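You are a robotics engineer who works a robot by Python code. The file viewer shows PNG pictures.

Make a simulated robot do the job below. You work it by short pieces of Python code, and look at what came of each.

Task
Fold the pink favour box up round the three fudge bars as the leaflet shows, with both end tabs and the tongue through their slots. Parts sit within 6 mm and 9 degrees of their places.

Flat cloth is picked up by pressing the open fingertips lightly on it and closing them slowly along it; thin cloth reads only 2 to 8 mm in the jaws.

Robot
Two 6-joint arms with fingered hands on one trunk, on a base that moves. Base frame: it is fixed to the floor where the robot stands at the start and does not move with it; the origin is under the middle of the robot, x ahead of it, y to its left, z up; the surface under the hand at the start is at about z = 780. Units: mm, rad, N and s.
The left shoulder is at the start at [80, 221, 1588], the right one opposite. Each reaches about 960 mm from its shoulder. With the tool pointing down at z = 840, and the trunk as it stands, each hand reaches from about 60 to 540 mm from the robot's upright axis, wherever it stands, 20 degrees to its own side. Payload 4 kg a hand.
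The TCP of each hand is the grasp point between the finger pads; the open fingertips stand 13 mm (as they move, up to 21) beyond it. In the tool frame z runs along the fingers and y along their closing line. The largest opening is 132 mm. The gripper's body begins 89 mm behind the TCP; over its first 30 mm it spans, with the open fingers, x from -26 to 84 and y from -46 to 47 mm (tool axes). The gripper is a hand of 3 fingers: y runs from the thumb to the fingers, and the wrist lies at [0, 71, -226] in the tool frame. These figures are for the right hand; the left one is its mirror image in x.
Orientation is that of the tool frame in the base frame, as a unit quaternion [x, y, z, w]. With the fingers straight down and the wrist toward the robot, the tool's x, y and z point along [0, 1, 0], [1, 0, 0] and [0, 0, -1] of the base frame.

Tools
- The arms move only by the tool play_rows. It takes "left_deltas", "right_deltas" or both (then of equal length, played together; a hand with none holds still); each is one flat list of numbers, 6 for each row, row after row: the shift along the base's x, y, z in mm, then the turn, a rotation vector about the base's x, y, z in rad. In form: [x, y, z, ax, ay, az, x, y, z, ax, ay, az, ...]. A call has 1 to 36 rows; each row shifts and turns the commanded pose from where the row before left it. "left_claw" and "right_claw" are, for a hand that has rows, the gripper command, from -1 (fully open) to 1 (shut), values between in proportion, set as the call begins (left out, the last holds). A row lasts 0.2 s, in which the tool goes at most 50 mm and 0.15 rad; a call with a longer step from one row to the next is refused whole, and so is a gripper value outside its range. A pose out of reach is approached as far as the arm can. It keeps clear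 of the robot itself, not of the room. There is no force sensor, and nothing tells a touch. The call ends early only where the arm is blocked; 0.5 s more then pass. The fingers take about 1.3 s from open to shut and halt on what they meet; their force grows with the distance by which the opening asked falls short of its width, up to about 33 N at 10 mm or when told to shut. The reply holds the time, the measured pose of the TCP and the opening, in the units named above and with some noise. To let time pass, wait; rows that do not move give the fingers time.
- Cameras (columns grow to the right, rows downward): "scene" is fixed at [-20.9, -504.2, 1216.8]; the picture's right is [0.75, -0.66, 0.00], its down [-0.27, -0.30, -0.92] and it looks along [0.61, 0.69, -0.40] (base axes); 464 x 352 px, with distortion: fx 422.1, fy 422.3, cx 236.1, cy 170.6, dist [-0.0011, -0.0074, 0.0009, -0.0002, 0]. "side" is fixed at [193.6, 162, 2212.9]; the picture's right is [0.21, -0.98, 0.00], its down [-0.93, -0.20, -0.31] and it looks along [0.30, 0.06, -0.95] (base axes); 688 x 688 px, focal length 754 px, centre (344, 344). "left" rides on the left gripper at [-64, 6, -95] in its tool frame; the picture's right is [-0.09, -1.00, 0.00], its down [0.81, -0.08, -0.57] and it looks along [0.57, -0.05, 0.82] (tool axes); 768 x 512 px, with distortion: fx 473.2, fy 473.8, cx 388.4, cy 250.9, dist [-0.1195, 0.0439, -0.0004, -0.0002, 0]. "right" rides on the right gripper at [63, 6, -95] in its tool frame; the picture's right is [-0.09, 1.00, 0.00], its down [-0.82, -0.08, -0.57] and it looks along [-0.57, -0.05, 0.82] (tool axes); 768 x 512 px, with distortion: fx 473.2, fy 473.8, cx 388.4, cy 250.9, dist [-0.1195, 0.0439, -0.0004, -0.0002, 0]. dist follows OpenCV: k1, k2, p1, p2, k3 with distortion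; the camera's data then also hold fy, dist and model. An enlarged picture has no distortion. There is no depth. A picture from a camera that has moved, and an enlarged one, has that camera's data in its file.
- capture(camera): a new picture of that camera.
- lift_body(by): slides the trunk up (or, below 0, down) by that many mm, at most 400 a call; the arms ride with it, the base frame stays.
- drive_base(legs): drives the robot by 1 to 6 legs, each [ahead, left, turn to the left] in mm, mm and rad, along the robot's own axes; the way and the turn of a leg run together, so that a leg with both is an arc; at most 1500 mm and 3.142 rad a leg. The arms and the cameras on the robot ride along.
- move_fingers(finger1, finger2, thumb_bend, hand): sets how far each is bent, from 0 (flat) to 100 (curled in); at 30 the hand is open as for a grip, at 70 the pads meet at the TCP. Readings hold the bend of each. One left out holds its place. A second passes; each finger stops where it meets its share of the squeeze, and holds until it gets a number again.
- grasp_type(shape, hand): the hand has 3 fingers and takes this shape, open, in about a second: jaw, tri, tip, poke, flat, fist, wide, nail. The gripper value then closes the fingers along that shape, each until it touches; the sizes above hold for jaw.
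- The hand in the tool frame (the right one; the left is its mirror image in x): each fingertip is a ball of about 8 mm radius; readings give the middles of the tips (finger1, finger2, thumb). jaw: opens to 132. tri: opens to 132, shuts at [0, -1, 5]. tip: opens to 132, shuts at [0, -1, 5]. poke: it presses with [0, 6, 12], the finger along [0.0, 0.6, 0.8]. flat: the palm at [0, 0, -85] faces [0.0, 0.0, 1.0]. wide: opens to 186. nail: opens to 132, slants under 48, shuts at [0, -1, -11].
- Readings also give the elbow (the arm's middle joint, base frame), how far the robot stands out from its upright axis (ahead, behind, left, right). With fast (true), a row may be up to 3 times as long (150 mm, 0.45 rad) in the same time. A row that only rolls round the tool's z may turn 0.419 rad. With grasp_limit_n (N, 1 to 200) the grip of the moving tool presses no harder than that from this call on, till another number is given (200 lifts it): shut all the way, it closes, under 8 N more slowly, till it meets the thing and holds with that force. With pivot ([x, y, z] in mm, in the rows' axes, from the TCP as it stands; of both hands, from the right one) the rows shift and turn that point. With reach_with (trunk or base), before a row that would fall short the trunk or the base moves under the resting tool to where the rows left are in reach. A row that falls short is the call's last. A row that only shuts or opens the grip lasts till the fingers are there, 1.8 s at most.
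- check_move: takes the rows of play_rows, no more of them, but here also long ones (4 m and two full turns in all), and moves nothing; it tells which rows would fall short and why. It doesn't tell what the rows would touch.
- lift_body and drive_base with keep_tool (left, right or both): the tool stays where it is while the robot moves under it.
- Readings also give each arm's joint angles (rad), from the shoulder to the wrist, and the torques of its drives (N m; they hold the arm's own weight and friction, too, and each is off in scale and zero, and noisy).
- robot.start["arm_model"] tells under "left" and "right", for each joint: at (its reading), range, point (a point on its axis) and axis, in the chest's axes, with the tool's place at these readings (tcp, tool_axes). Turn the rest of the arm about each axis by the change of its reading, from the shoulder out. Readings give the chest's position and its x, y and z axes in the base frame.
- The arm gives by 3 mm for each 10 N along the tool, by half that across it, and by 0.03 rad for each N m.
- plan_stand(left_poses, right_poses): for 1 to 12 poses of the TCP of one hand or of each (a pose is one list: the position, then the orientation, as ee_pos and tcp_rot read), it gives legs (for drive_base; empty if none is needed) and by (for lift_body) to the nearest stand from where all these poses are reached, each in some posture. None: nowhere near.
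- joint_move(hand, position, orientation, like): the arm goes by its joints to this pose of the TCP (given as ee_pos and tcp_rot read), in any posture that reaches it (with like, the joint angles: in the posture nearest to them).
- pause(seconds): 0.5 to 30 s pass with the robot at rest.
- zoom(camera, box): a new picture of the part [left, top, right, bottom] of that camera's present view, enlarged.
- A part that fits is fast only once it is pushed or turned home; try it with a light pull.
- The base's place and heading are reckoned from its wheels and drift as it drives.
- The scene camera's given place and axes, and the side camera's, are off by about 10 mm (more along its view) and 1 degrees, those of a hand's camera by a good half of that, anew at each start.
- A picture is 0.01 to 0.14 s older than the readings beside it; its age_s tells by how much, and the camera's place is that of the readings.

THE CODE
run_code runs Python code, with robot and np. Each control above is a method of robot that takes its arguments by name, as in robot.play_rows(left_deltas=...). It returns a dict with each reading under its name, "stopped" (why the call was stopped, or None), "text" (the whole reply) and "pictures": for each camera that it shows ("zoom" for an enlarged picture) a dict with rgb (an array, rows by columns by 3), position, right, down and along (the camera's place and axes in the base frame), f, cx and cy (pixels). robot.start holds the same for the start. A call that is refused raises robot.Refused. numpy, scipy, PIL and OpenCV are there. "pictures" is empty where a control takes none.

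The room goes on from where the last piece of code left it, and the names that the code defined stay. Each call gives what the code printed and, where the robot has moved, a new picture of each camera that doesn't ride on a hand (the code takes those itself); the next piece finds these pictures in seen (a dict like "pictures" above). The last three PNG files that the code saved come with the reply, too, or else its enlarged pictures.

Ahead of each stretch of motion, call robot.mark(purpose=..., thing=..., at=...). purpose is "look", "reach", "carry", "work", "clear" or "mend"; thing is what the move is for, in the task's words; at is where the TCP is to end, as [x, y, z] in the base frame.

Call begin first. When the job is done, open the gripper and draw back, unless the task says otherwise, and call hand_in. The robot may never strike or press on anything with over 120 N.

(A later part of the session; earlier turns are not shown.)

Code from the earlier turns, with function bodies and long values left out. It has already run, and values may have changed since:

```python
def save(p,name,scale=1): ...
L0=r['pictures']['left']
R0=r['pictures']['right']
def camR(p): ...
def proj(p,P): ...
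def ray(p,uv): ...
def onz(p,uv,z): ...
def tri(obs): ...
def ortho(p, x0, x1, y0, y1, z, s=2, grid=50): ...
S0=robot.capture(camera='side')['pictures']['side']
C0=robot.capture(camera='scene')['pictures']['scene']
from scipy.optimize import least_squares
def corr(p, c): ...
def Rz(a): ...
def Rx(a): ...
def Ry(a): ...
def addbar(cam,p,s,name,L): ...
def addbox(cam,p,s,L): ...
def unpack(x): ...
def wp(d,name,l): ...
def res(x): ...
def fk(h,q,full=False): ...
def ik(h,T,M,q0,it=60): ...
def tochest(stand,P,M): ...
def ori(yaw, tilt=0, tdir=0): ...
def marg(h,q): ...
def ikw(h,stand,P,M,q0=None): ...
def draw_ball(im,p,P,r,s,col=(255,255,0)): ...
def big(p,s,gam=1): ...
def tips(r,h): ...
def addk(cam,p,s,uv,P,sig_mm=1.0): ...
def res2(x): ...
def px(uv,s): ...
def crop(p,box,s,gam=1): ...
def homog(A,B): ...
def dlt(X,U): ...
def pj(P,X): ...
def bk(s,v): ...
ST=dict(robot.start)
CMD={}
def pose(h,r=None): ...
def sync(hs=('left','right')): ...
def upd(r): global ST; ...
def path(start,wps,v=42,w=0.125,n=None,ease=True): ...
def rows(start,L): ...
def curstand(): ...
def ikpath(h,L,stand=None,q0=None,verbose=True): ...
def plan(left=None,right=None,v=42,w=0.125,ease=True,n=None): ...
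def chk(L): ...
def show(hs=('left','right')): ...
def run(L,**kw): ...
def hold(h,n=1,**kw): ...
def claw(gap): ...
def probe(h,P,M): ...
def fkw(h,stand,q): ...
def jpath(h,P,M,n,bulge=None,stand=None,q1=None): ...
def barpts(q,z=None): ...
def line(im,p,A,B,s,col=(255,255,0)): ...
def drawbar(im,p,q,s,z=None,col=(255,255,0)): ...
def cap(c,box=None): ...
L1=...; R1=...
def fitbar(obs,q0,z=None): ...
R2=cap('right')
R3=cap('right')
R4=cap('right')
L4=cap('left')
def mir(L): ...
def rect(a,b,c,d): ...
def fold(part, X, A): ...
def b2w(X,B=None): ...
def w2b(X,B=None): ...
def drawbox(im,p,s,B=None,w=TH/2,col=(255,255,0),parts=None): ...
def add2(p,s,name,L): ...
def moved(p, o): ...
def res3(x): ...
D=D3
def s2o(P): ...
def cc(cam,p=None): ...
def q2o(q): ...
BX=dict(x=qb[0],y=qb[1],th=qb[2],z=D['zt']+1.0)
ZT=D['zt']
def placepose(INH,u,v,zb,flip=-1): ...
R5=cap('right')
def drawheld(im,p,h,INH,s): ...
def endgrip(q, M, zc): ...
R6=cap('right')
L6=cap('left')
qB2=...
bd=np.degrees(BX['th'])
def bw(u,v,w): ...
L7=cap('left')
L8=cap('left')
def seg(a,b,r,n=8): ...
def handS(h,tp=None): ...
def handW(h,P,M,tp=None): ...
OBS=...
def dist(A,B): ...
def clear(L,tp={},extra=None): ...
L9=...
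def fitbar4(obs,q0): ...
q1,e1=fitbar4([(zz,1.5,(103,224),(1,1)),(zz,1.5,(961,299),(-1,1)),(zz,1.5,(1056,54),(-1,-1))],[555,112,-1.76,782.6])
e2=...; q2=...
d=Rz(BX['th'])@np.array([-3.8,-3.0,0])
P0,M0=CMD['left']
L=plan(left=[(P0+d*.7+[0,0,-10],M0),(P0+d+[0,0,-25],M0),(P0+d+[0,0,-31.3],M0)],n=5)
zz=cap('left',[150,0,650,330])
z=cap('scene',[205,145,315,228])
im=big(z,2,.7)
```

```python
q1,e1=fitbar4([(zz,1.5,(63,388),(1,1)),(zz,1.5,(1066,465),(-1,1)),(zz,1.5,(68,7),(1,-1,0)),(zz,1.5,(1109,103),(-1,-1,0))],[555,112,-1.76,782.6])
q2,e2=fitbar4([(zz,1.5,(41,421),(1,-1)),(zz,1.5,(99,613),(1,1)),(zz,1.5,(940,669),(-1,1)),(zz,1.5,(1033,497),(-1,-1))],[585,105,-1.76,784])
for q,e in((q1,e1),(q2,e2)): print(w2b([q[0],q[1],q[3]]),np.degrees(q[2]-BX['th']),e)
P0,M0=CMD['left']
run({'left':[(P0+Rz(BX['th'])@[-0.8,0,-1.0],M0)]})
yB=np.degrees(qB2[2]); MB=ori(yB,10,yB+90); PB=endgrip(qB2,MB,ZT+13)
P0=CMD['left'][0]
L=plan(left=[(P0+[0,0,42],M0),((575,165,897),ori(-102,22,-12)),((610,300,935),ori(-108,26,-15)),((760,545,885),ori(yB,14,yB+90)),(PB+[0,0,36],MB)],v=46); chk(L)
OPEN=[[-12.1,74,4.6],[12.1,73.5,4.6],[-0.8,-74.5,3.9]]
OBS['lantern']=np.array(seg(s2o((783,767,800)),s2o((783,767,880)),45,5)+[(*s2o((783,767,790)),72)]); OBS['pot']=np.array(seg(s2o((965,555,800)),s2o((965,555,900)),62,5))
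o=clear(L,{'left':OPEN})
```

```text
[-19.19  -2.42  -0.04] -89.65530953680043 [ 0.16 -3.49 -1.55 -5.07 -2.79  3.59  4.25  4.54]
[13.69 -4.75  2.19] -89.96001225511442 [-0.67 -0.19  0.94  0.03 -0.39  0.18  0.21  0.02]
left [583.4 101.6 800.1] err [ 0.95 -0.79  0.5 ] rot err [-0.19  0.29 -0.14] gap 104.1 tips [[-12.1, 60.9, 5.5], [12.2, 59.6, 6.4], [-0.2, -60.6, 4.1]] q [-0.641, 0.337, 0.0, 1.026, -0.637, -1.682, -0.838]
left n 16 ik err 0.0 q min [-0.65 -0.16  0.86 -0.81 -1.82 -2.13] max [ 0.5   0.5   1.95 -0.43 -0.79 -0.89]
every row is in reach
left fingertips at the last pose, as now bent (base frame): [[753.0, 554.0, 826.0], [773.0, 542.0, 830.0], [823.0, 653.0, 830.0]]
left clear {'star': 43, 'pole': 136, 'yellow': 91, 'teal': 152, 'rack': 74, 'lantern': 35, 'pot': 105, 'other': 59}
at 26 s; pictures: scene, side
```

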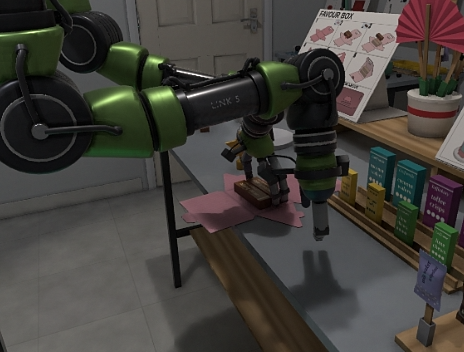

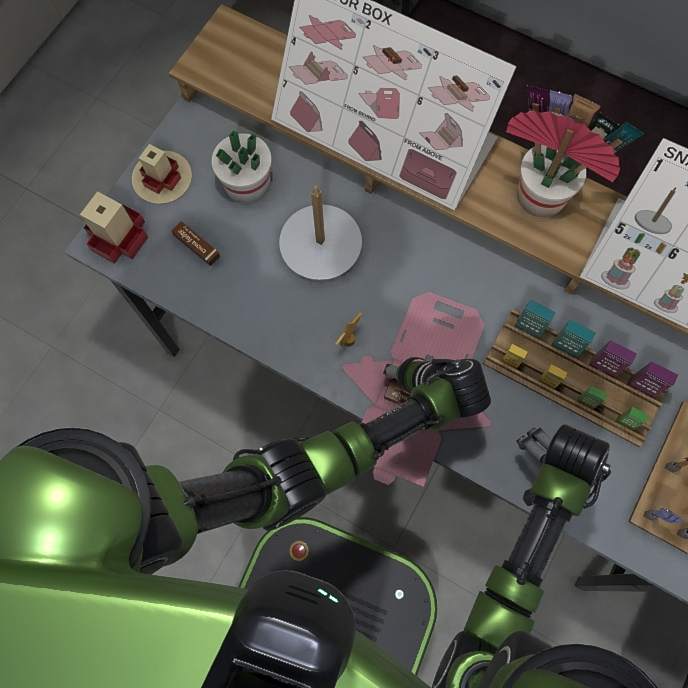

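```python
robot.mark(purpose='clear',thing='second fudge bar',at=[float(x) for x in P0+[0,0,42]])
hold('left',1,left_claw=-1)
robot.mark(purpose='reach',thing='third fudge bar',at=[float(x) for x in PB])
run(L)
zB=cap('left',[190,30,590,230]); im=big(zB,1.5,.5); drawbar(im,cc(zB),qB2,1.5); save(im,'o1.png')
z=cap('side',[360,345,475,460]); im=big(z,1.4,.8); drawbox(im,cc(z),1.4)
for u in(-15.5,15.5): drawbar(im,cc(z),(*b2w([u,0,0])[:2],BX['th']-np.pi/2),1.4,ZT+2,(0,255,255))
save(im,'o2.png')
```

```text
left [583.4 101.5 800.2] err [ 0.95 -0.89  0.6 ] rot err [-0.19  0.29 -0.14] gap 130.9 tips [[-12.4, 73.9, 6.0], [12.1, 73.5, 4.8], [-0.3, -74.9, 3.6]] q [-0.641, 0.337, 0.0, 1.028, -0.637, -1.682, -0.838]
left [795.3 602.4 832.5] err [ 3.22  0.69 -1.65] rot err [-0.24  0.2  -0.14] gap 131.3 tips [[-12.4, 73.9, 6.0], [12.1, 73.5, 4.8], [-0.3, -74.9, 3.6]] q [0.494, 0.513, 0.0, 0.848, -0.494, -0.791, -2.079]
at 31 s; pictures: scene, side, o1.png, o2.png
```

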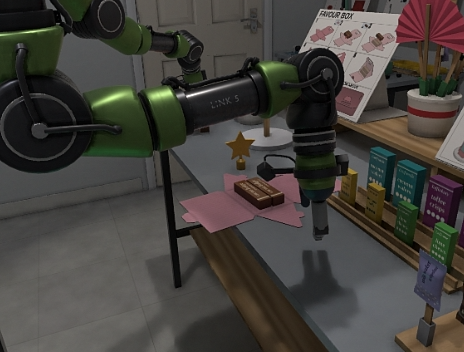

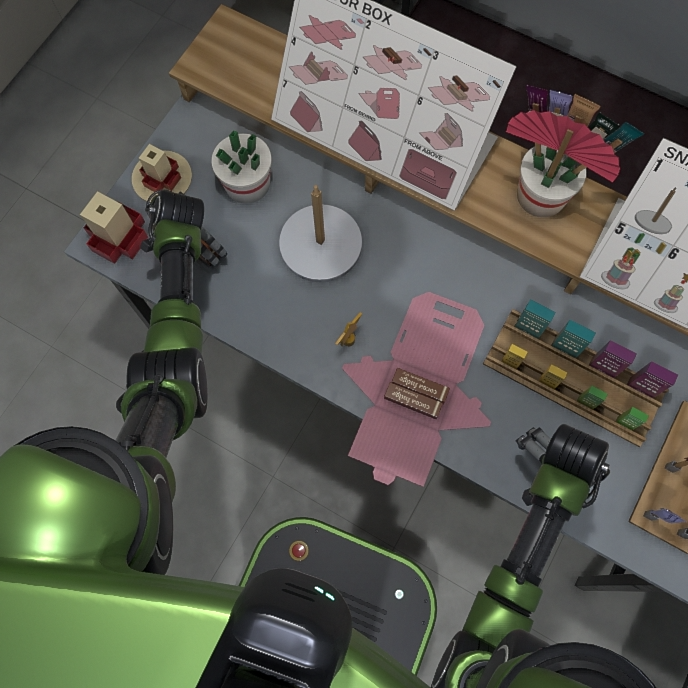

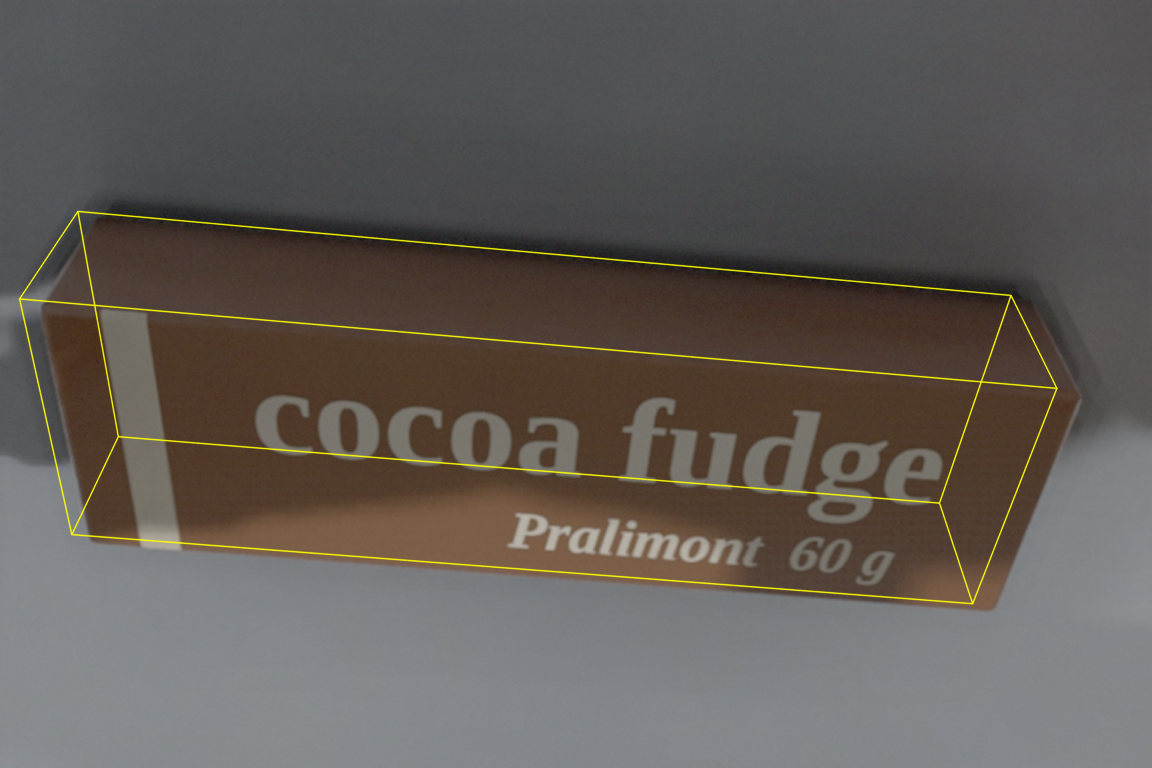

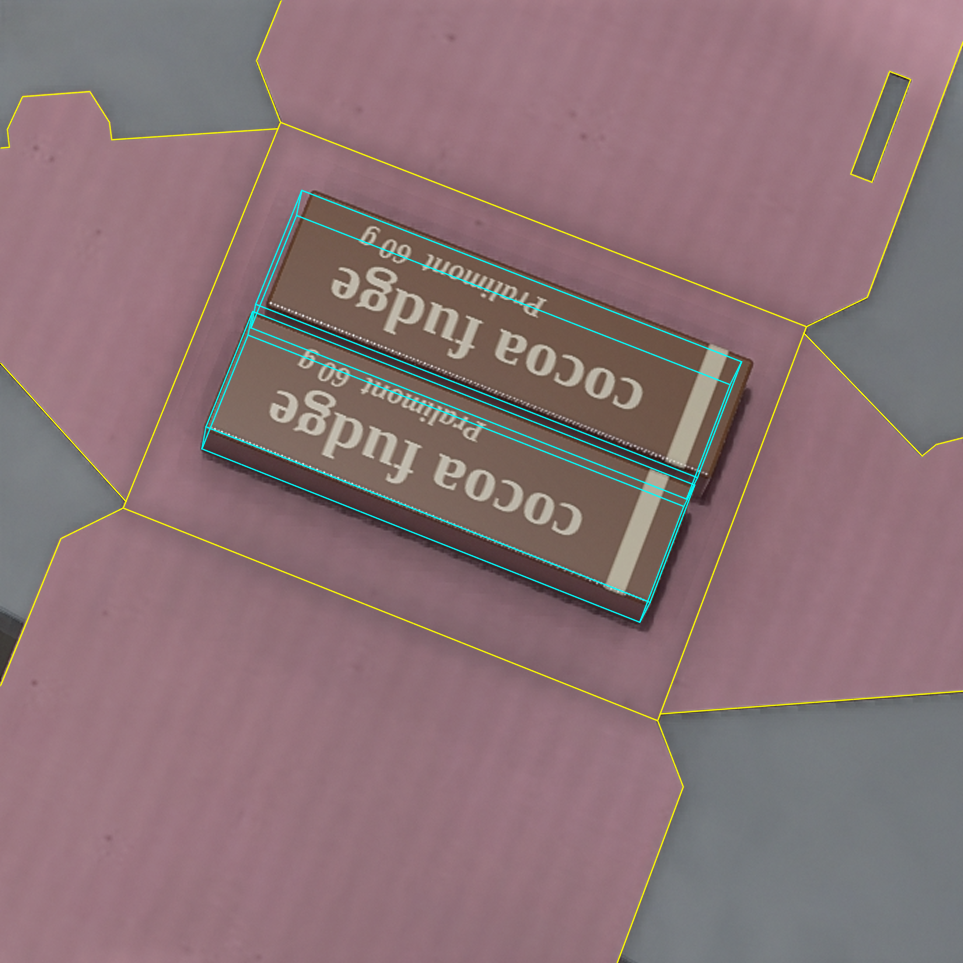

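```python
def tcpcam(p): return p['position']+camR(p).T@np.array([0.35,-2.1,113.7])
qB3,e=fitbar4([(zB,1.5,(41,304),(1,-1)),(zB,1.5,(90,542),(1,1)),(zB,1.5,(994,611),(-1,1)),(zB,1.5,(1081,398),(-1,-1)),(zB,1.5,(96,217),(1,-1,0)),(zB,1.5,(1032,303),(-1,-1,0))],[*qB2,ZT]); print(qB3,e)
yB=np.degrees(qB3[2]); MB=ori(yB,10,yB+90); PB=endgrip(qB3,MB,qB3[3]+13.2)
d=PB-tcpcam(zB); print(d,tcpcam(zB))
P0=CMD['left'][0]
L=plan(left=[(P0+[d[0],d[1],-18],MB),(P0+d,MB)],n=4); chk(L)
run(L)
hold('left',1,left_claw=1,grasp_limit_n=10)
zB=cap('left',[150,0,650,330]); save(big(zB,1.5,.5),'o1.png')
```

```text
[794.2  603.63  -2.09 781.72] [-0.28  0.89 -0.28 -0.59 -0.72  0.55  0.15 -0.62  0.62 -0.21  0.5  -0.06]
[ -2.02   0.35 -33.42] [795.38 603.42 832.87]
left n 4 ik err 0.0 q min [ 0.5   0.5   0.66 -0.58 -0.77 -2.06] max [ 0.5   0.55  0.83 -0.51 -0.67 -1.97]
every row is in reach
left fingertips at the last pose, as now bent (base frame): [[743.0, 543.0, 794.0], [764.0, 531.0, 798.0], [828.0, 666.0, 796.0]]
left [791.8 600.5 800.1] err [ 1.73 -1.55 -0.63] rot err [-0.24  0.2  -0.01] gap 131.3 tips [[-12.4, 73.9, 6.0], [12.1, 73.5, 4.8], [-0.3, -74.9, 3.6]] q [0.49, 0.557, 0.0, 0.674, -0.569, -0.679, -1.976]
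left [792.  600.8 800. ] err [ 1.93 -1.25 -0.73] rot err [-0.24  0.2  -0.01] gap 102.4 tips [[-12.1, 60.5, 4.3], [12.2, 61.2, 5.0], [-0.2, -59.4, 4.3]] q [0.49, 0.557, 0.0, 0.674, -0.569, -0.677, -1.976]
at 35 s; pictures: scene, side, o1.png
```

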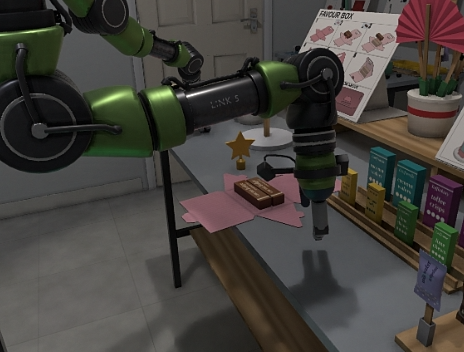

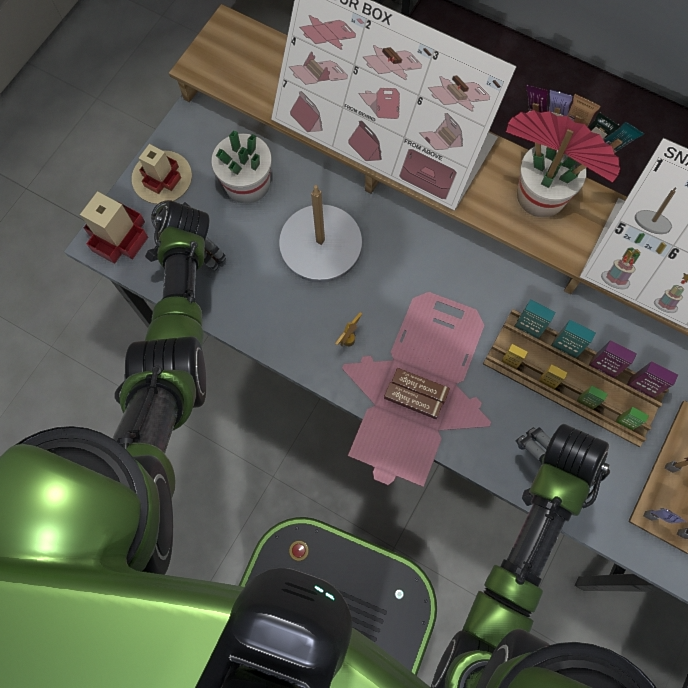

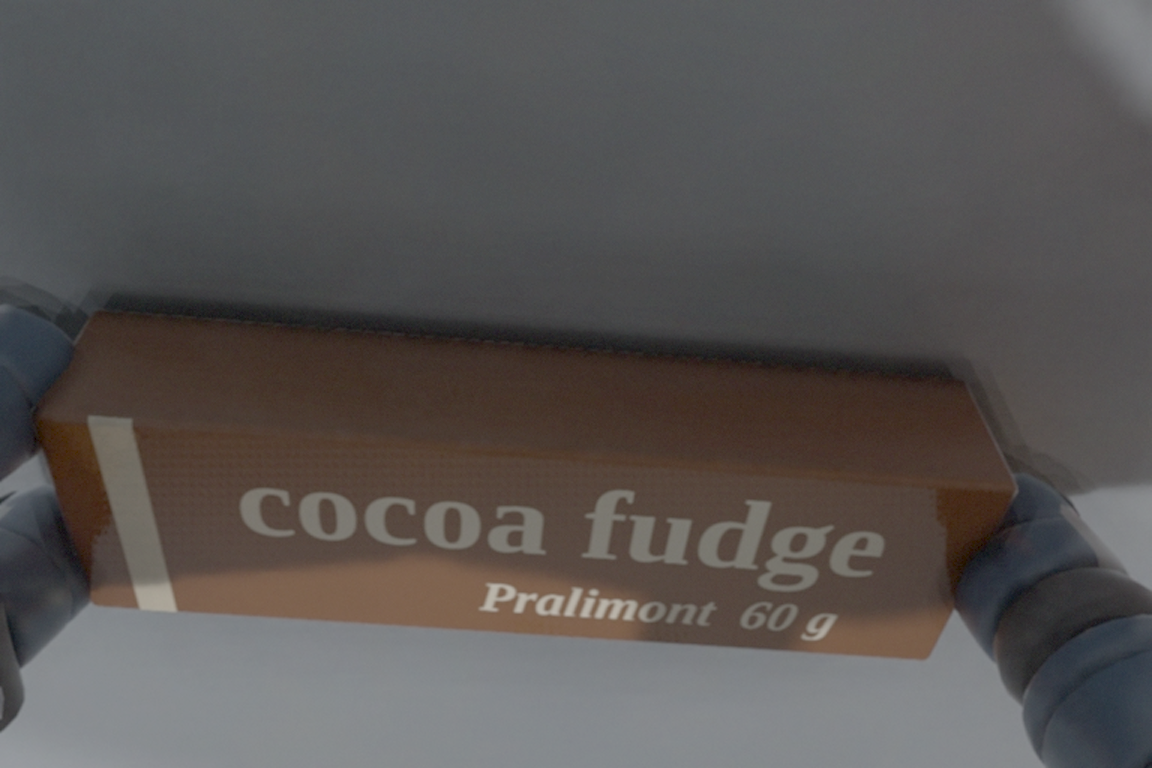

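```python
Pt=np.array([582.45,102.39,799.6])+Rz(BX['th'])@[-15.7,3.1,21.3]; Mt=ori(bd-90,10,bd)
P0=CMD['left'][0]
L=plan(left=[(P0+[-5,-3,40],MB),((745,530,890),ori(yB,15,yB+90)),((600,300,935),ori(-108,26,-15)),((565,165,905),ori(-102,22,-12)),(Pt+[0,0,20],Mt)],v=46); chk(L); o=clear(L)
if min(o.values())>15:
    robot.mark(purpose='carry',thing='third fudge bar',at=[float(x) for x in Pt])
    run(L)
    zz=cap('left',[130,0,670,350]); save(big(zz,1.5,.5),'o1.png')
    z=cap('scene',[205,135,315,218]); im=big(z,2,.7); drawbar(im,cc(z),(*b2w([0,0,0])[:2],BX['th']-np.pi/2),2,ZT+23+20,(0,255,255)); save(im,'o2.png')
```

```text
left n 16 ik err 0.0 q min [-0.66 -0.18  0.85 -0.81 -1.85 -2.14] max [ 0.5   0.49  1.97 -0.42 -0.77 -0.91]
every row is in reach
left fingertips at the last pose, as now bent (base frame): [[545.0, 50.0, 834.0], [568.0, 45.0, 838.0], [580.0, 165.0, 837.0]]
left clear {'star': 57, 'pole': 144, 'yellow': 113, 'teal': 172, 'rack': 97, 'lantern': 42, 'pot': 106, 'other': 55}
left [570.3 109.7 841. ] err [2.65 1.21 0.1 ] rot err [-0.28 -0.12 -0.21] gap 102.4 tips [[-12.1, 60.5, 4.3], [12.2, 61.2, 5.0], [-0.2, -59.4, 4.3]] q [-0.651, 0.257, 0.0, 1.262, -0.656, -1.812, -0.925]
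at 40 s; pictures: scene, side, o1.png, o2.png
```

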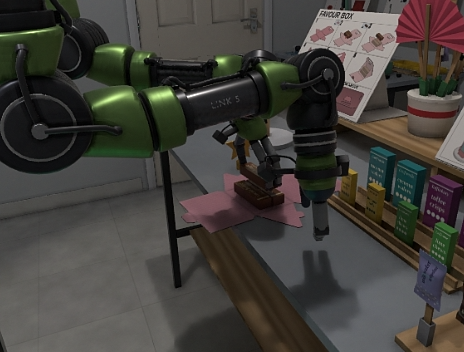

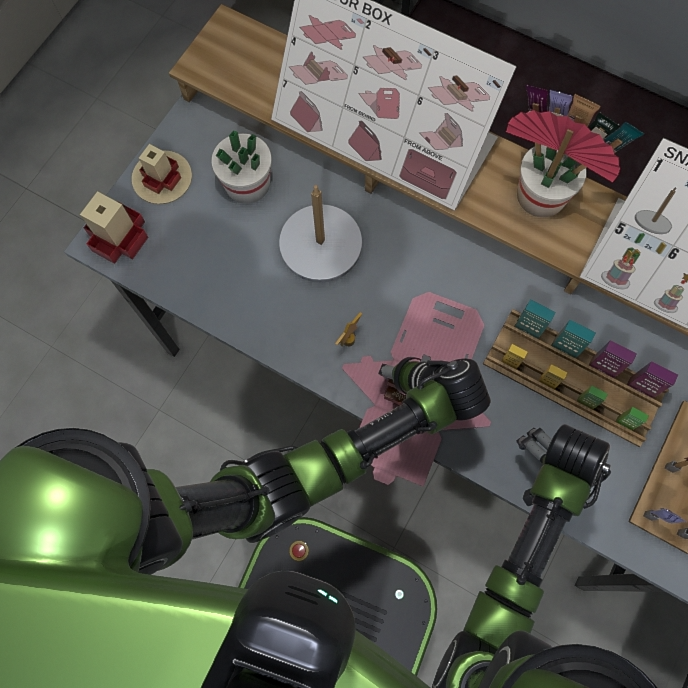

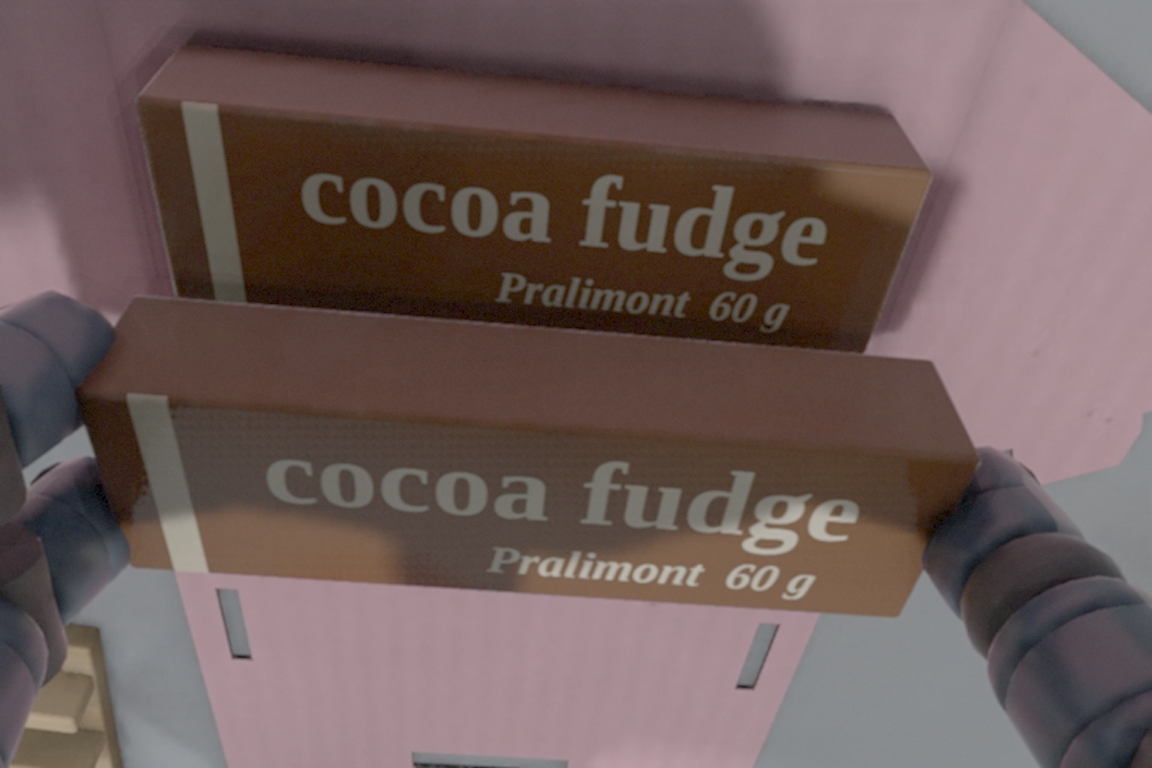

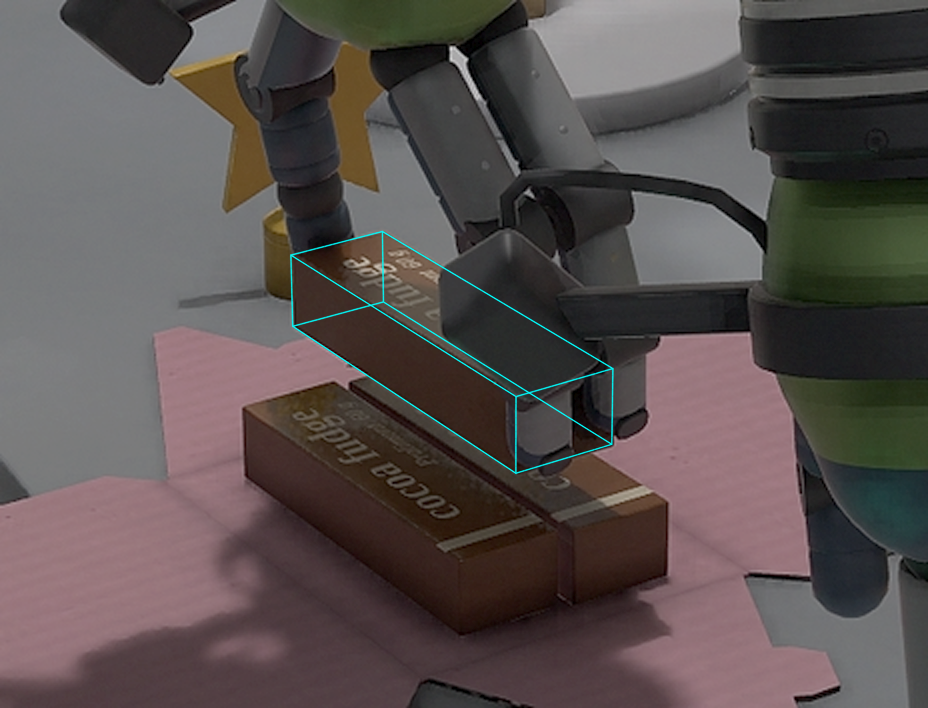

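```python
q1,e1=fitbar4([(zz,1.5,(137,99),(1,-1)),(zz,1.5,(932,172),(-1,-1)),(zz,1.5,(186,45),(1,-1,0)),(zz,1.5,(891,110),(-1,-1,0))],[555,112,-1.76,782.6])
q2,e2=fitbar4([(zz,1.5,(76,389),(1,-1)),(zz,1.5,(132,566),(1,1)),(zz,1.5,(898,617),(-1,1)),(zz,1.5,(979,461),(-1,-1)),(zz,1.5,(133,295),(1,-1,0)),(zz,1.5,(932,360),(-1,-1,0))],[570,105,-1.76,824])
for q,e in((q1,e1),(q2,e2)): print(w2b([q[0],q[1],q[3]]),np.degrees(q[2]-BX['th']),e)
rel=w2b(q2[[0,1,3]])-w2b(q1[[0,1,3]]); d=np.array([15.8,-0.3,21.0])-rel; print(d)
if np.abs(d[:2]).max()<4 and -24<d[2]<-17:
    d=Rz(BX['th'])@d; P0,M0=CMD['left']
    run(plan(left=[(P0+[d[0],d[1],-13],M0),(P0+d,M0)],n=4))
    zz=cap('left',[130,0,670,350]); save(big(zz,1.5,.5),'o1.png')
    z=cap('scene',[205,145,315,228]); im=big(z,2,.7); drawbar(im,cc(z),(*b2w([0,0,0])[:2],BX['th']-np.pi/2),2,ZT+23,(0,255,255)); save(im,'o2.png')
```

```text
[-16.93  -1.42   0.23] -89.95017005830296 [ 1.17 -0.48 -0.79 -1.36 -1.59  0.53  1.18  1.53]
[ 1.02  0.06 40.51] -90.2154183074335 [-0.27  0.37 -0.39 -0.09 -0.88 -0.11  0.85 -1.14  0.6   0.08 -0.03  0.96]
[ -2.15  -1.78 -19.28]
left [567.2 107.2 822.4] err [2.   0.04 0.78] rot err [-0.39 -0.11 -0.22] gap 102.1 tips [[-12.1, 60.5, 4.3], [12.2, 61.2, 5.0], [-0.2, -59.4, 4.3]] q [-0.661, 0.265, 0.0, 1.197, -0.644, -1.772, -0.88]
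at 41 s; pictures: scene, side, o1.png, o2.png
```

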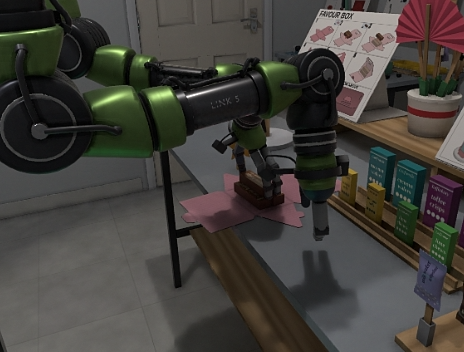

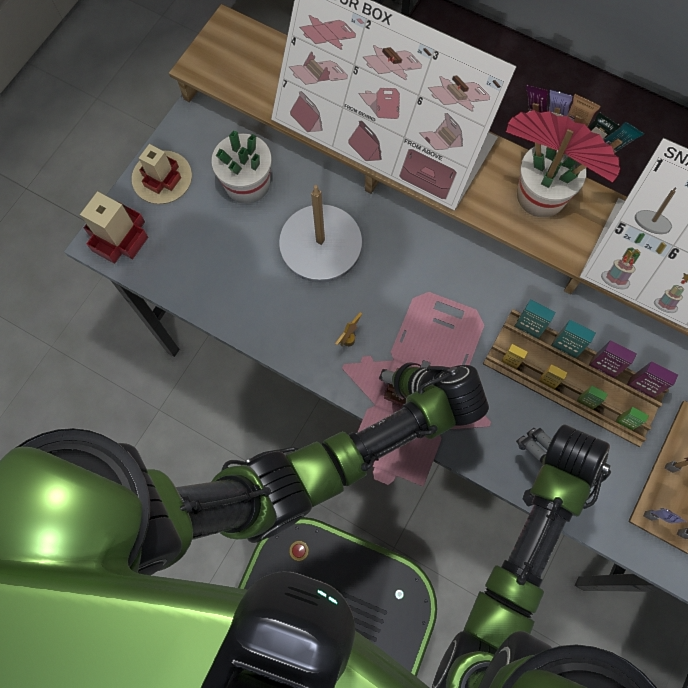

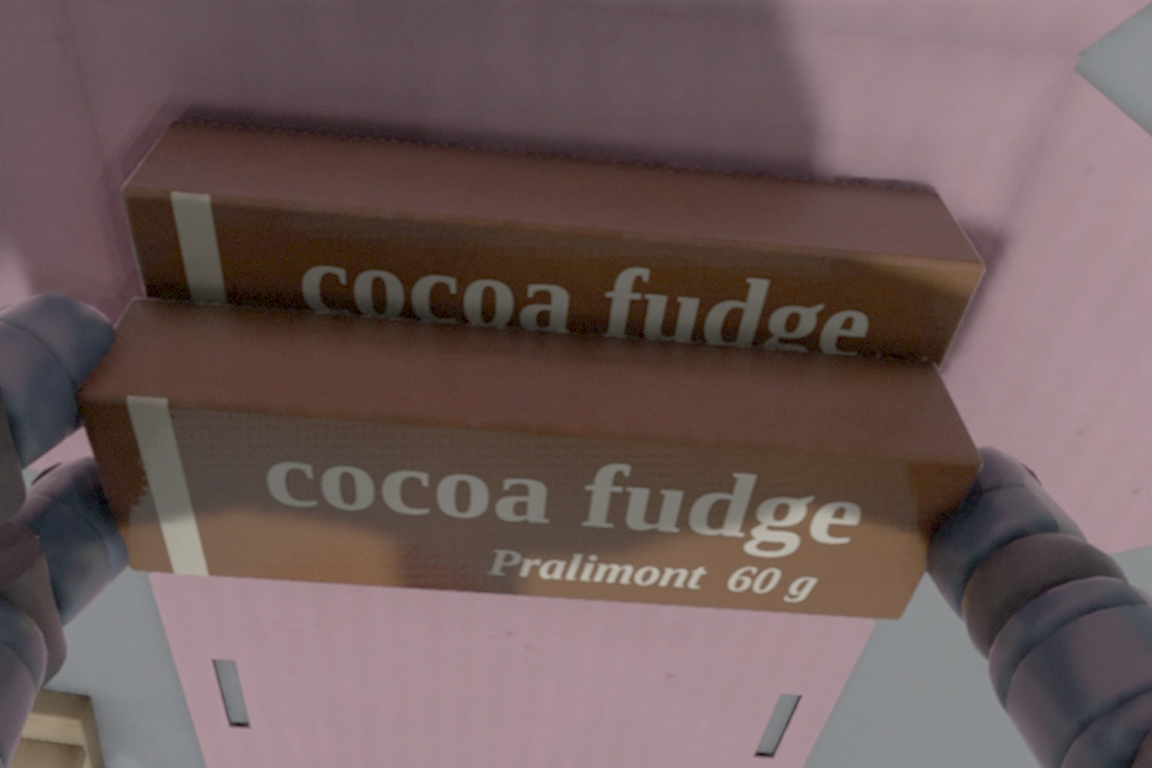

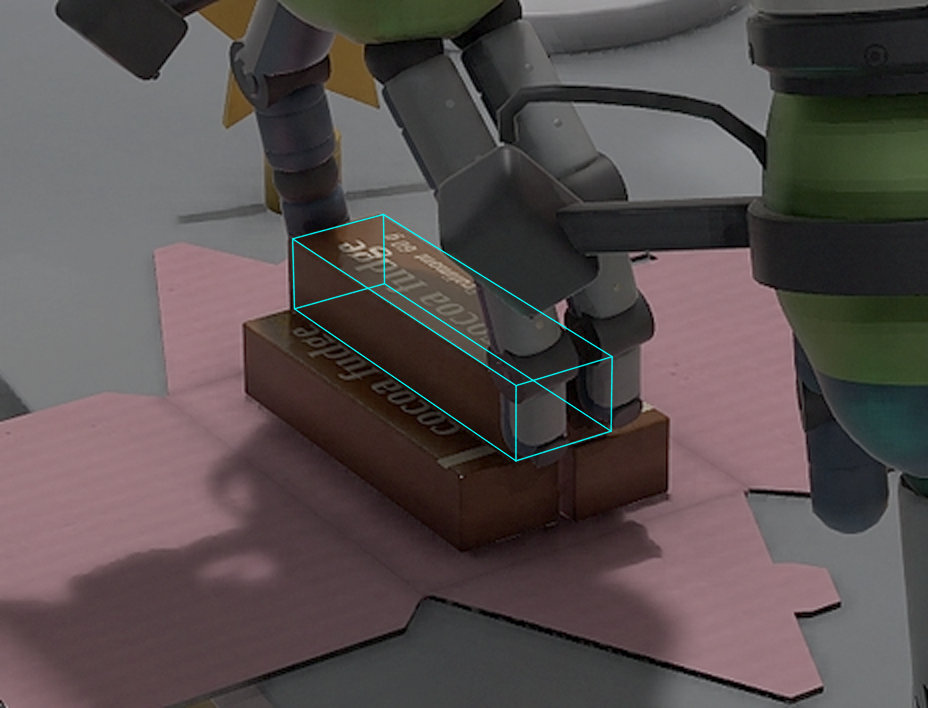

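```python
robot.mark(purpose='clear',thing='third fudge bar',at=[float(x) for x in CMD['left'][0]])
hold('left',1,left_claw=-1)
robot.mark(purpose='reach',thing='right end flap of the box',at=[float(x) for x in bw(-5,-150,12)])
r=upd(robot.grasp_type(shape='nail',hand='right')); print(r['text'][:900])
R9=cap('right'); im=big(R9,1.4,.7); drawbox(im,cc(R9),1.4); save(im,'o1.png')
```

```text
left [564.3 107.1 820.1] err [-0.9  -0.06 -1.52] rot err [-0.28 -0.12 -0.21] gap 130.6 tips [[-11.9, 75.1, 4.4], [11.8, 74.0, 4.8], [-0.4, -75.1, 4.4]] q [-0.661, 0.265, 0.0, 1.19, -0.644, -1.768, -0.876]
time_s: 42.9
left_ee_pos: [564.4, 107.2, 820.0]
left_tcp_rot: [0.991, -0.099, 0.088, 0.011]
left_finger_gap: 130.6
left_shape: jaw
left_bend: [30.0, 30.0, 31.0]
left_fingertips: [[-11.9, 75.1, 4.4], [11.8, 74.0, 4.8], [-0.4, -75.1, 4.4]]
left_joint angles: [-0.661, 0.265, 0.0, 1.19, -0.644, -1.768, -0.876]
left_joint torques: [-0.16, 13.22, 0.94, 7.26, -0.4, -0.22, 0.01]
left_elbow: [290.6, 300.4, 1122.2]
right_ee_pos: [476.8, -123.4, 863.0]
right_tcp_rot: [0.353, 0.911, 0.176, 0.123]
right_finger_gap: 130.9
right_shape: nail
right_bend: [31.0, 31.0, 30.0]
right_fingertips: [[11.9, 73.2, 6.2], [-12.7, 72.1, 6.3], [-0.1, -74.0, 5.3]]
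right_joint angles: [0.096, -0.122, 0.0, 1.81, -0.293, -1.717, -1.127]
right_joint torques: [-0.18, 4.18, 0.99, 7.26, -0.33, 0.3, 0.2]
right_elbow: [110.6, -27.3, 1095.9]
trunk travel left (down, up): [-725.0, 115.0]
robot x, y, heading: [82.9, 201.1, -0.199]
at 43 s; pictures: scene, side, o1.png
```

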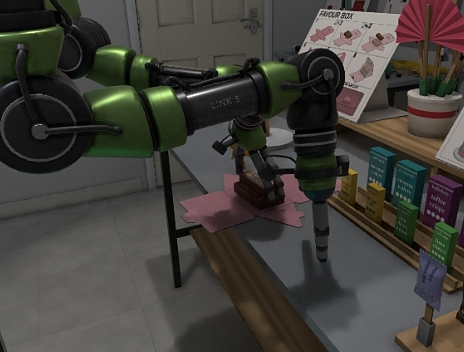

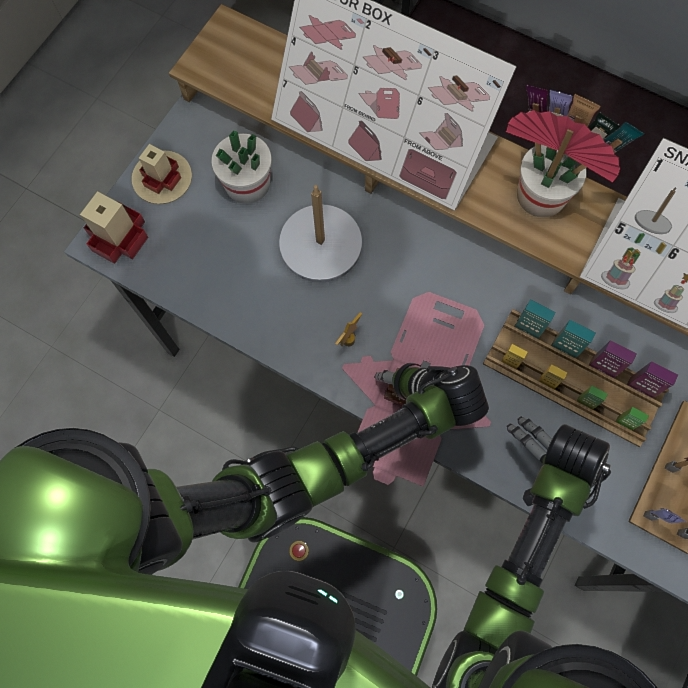

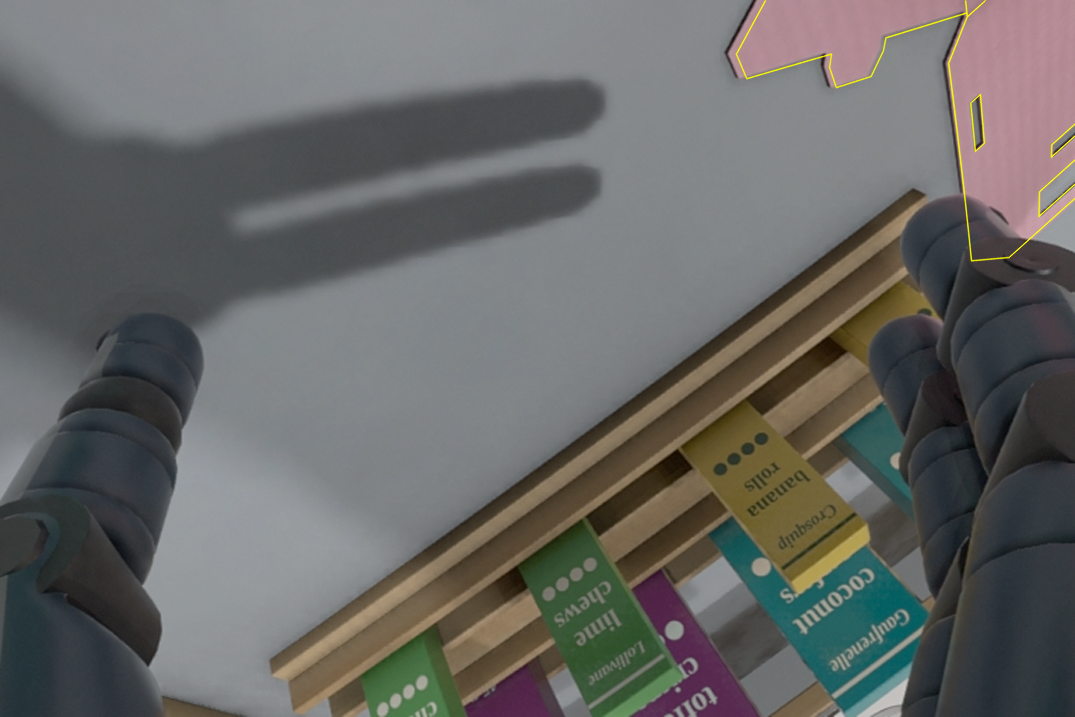

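```python
P0,M0=CMD['left']
L=plan(left=[(P0+[-2,0,32],ori(bd-90,13,bd)),(bw(-35,50,100),ori(bd-80,22,bd-10)),(bw(-75,185,95),ori(bd-59,25,bd-35))],
       right=[(bw(-35,-210,70),ori(bd+59,22,bd+50)),(bw(-14,-166,36),ori(bd+59,15,bd+59))])
chk(L); o=clear(L,{'right':[[12,30,-5],[-12,30,-5],[0,-30,-5]]})
```

```text
left n 8 ik err 0.0 q min [-0.67 -0.24  1.3  -0.67 -1.87 -0.91] max [-0.11  0.23  1.94 -0.34 -1.75 -0.77]
right n 8 ik err 0.0 q min [-0.17 -0.11  1.44 -0.34 -1.81 -1.1 ] max [ 0.06  0.09  1.79 -0.3  -1.73 -0.9 ]
every row is in reach
left fingertips at the last pose, as now bent (base frame): [[545.0, 232.0, 898.0], [566.0, 242.0, 902.0], [514.0, 369.0, 843.0]]
right fingertips at the last pose, as now bent (base frame): [[564.0, 10.0, 829.0], [582.0, -6.0, 829.0], [478.0, -103.0, 792.0]]
left clear {'star': 64, 'pole': 280, 'yellow': 108, 'teal': 169, 'rack': 98, 'lantern': 406, 'pot': 419, 'other': 38}
right clear {'star': 277, 'pole': 429, 'yellow': 81, 'teal': 146, 'rack': 81, 'lantern': 745, 'pot': 629, 'other': 38}
at 43 s; pictures: scene, side
```

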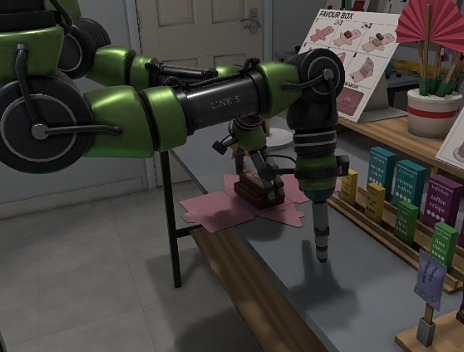

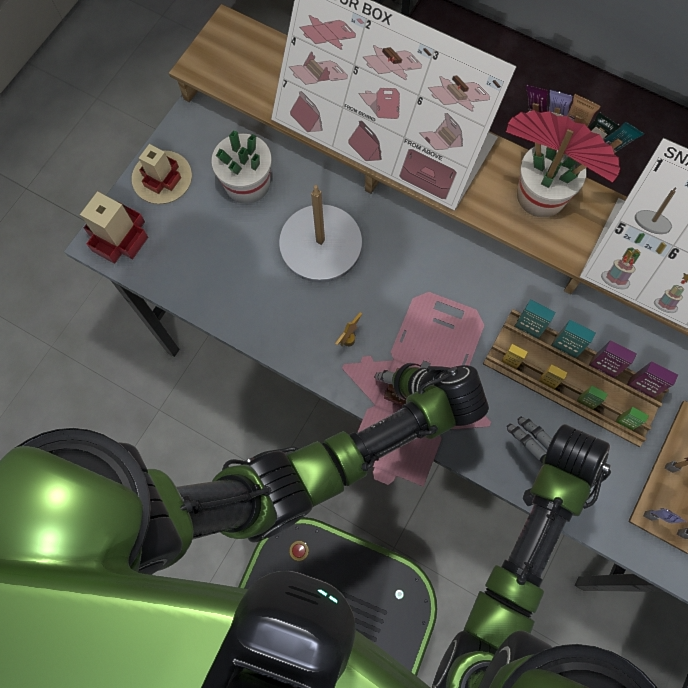

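```python
robot.mark(purpose='reach',thing='right end flap of the box',at=[float(x) for x in bw(-14,-166,36)])
run(L,right_claw=claw(44))
R10=cap('right'); im=big(R10,1.4,.7); drawbox(im,cc(R10),1.4)
for P in tips(ST,'right'): draw_ball(im,cc(R10),P,8,1.4)
save(im,'o1.png')
def zoomat(c,P,size):
    p={'side':S0,'scene':C0}.get(c) or cap(c); p['cam']=c
    uv=proj(cc(p),np.array(P,float)); H,W=p['rgb'].shape[:2]; hw=size/2; hh=hw*H/W
    u=np.clip(uv[0],hw,W-hw); v=np.clip(uv[1],hh,H-hh)
    return cap(c,[u-hw,v-hh,u+hw,v+hh])
z=zoomat('scene',tips(ST,'right').mean(0),80); im=big(z,2,.6)
for P in tips(ST,'right'): draw_ball(im,cc(z),P,8,2)
save(im,'o2.png')
z=cap('side',[360,345,475,460]); im=big(z,1.4,.8); drawbox(im,cc(z),1.4)
drawbar(im,cc(z),(*b2w([0,0,0])[:2],BX['th']-np.pi/2),1.4,ZT+23,(0,255,255)); save(im,'o3.png')
```

```text
left [534.1 304.1 877.4] err [ 0.86 -1.24  1.78] rot err [ 0.02 -0.11 -0.41] gap 130.6 tips [[-11.9, 75.1, 4.4], [11.8, 74.0, 4.8], [-0.4, -75.1, 4.4]] q [-0.12, -0.229, 0.0, 1.941, -0.342, -1.761, -0.911]
right [523.9 -51.2 815.9] err [-0.86 -0.38 -0.72] rot err [-0.08  0.05 -0.1 ] gap 43.5 tips [[12.0, 28.8, -10.9], [-11.5, 28.0, -11.1], [-0.3, -29.5, -12.6]] q [-0.162, 0.089, 0.0, 1.449, -0.34, -1.813, -0.901]
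at 45 s; pictures: scene, side, o1.png, o2.png, o3.png
```

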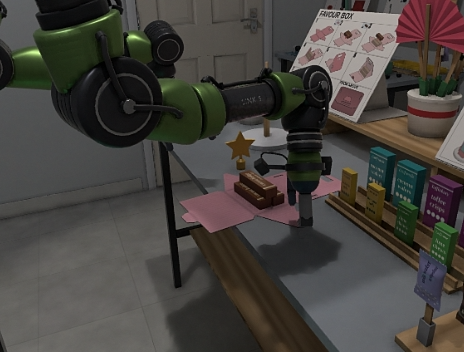

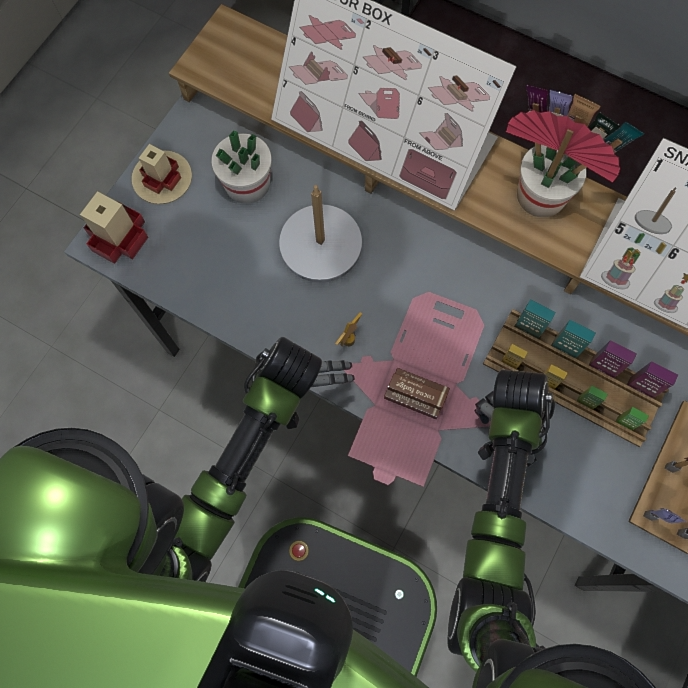

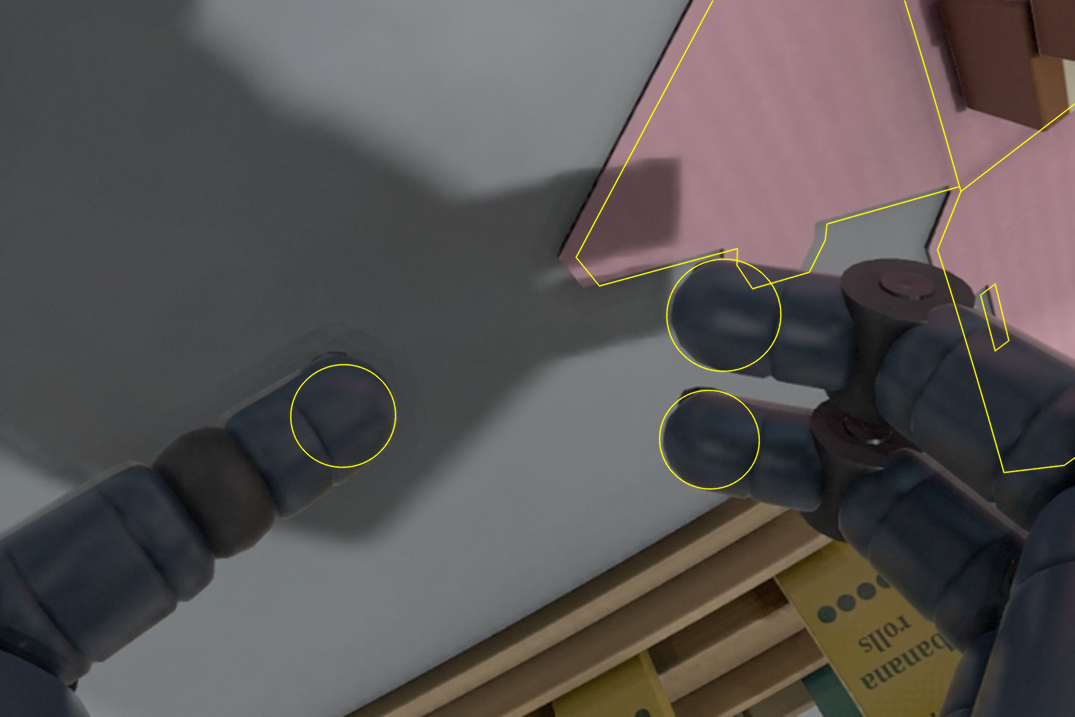

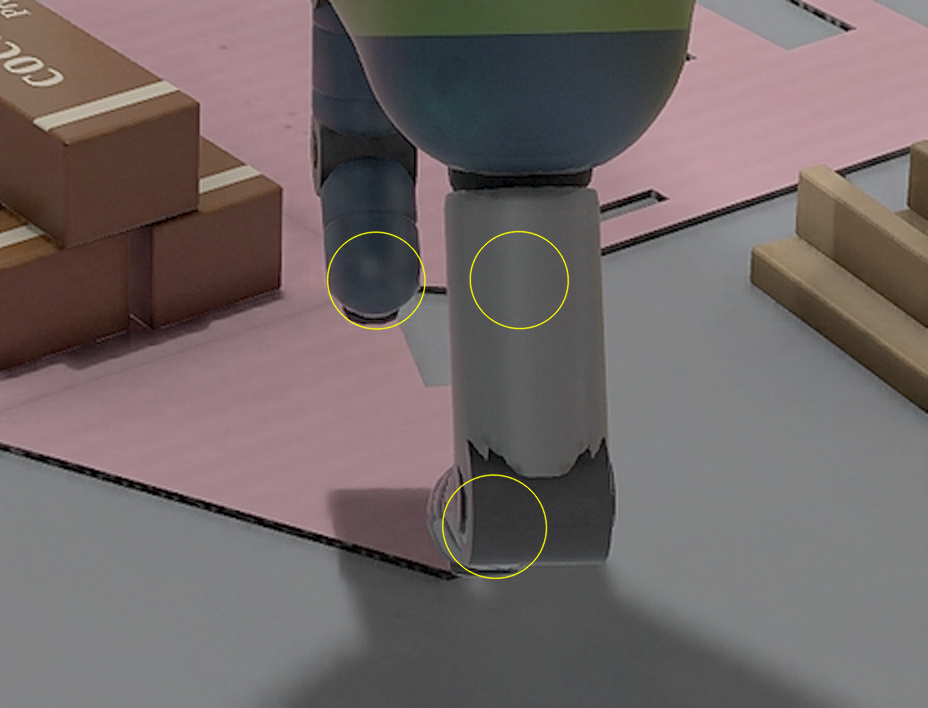

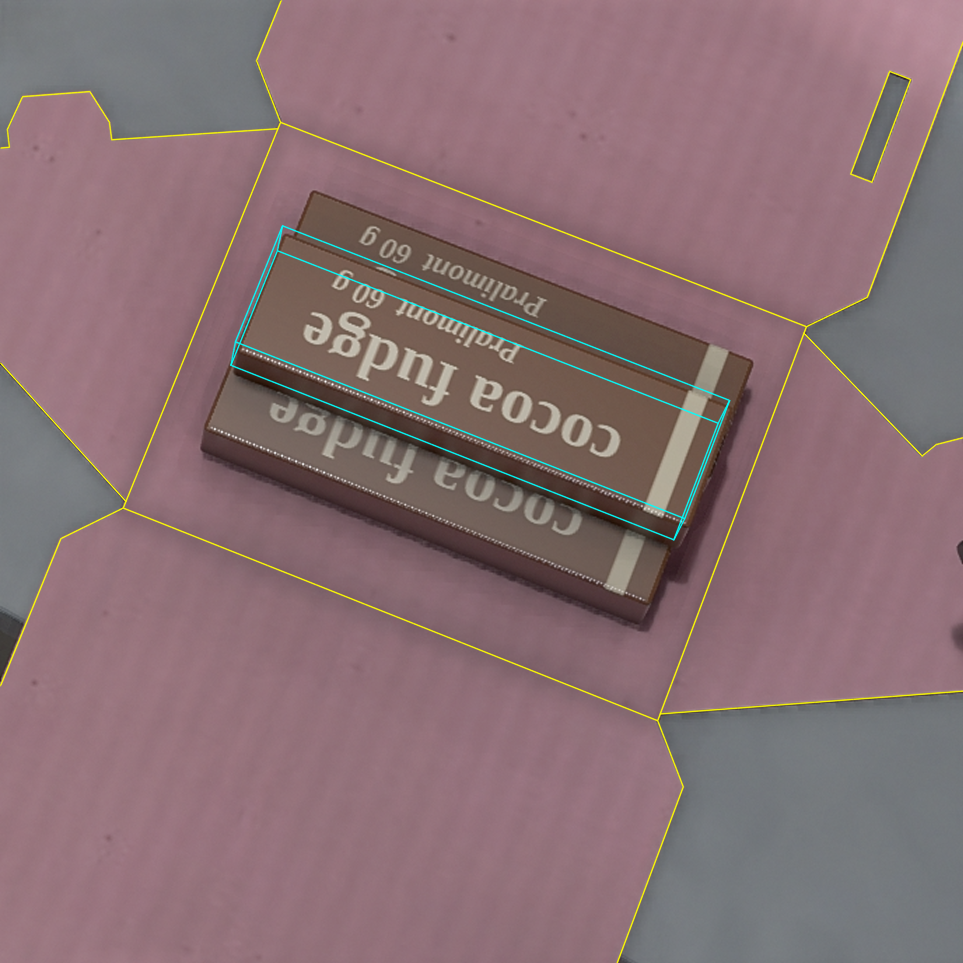

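```python
def toolof(p,h):
    # tool pose that belongs to a hand camera's picture
    M=camR(p).T@CAMM[h]; return tcpcam(p),M
CAMM={'right':camR(R0)@pose('right',robot.start)[1],'left':camR(L0)@pose('left',robot.start)[1]}
def ontool(p,uv,x,h):
    P,M=toolof(p,h); q=cc(p); o=M.T@(q['position']-P); d=M.T@ray(q,uv); return o+d*(x-o[0])/d[0]
print('thumb joint',ontool(R10,px((215,492),1.4),0,'right'),'tip',ontool(R10,px((340,412),1.4),0,'right'))
print('finger joint',ontool(R10,px((907,286),1.4),23,'right'),'tip',ontool(R10,px((724,315),1.4),12,'right'))
zn=cap('right',[170,220,320,350]); save(big(zn,1.5,.45),'o1.png')
zn2=cap('right',[440,150,620,370]); save(big(zn2,1.5,.45),'o2.png')
for c in('side',):
    z=zoomat(c,tips(ST,'right').mean(0),115); im=big(z,1.4,.6); save(im,'o3.png')
```

```text
thumb joint [ -0.   -44.18 -28.32] tip [  0.   -30.1  -12.06]
finger joint [ 23.    46.46 -24.73] tip [ 12.    28.53 -10.86]
at 45 s; pictures: o1.png, o2.png, o3.png
```

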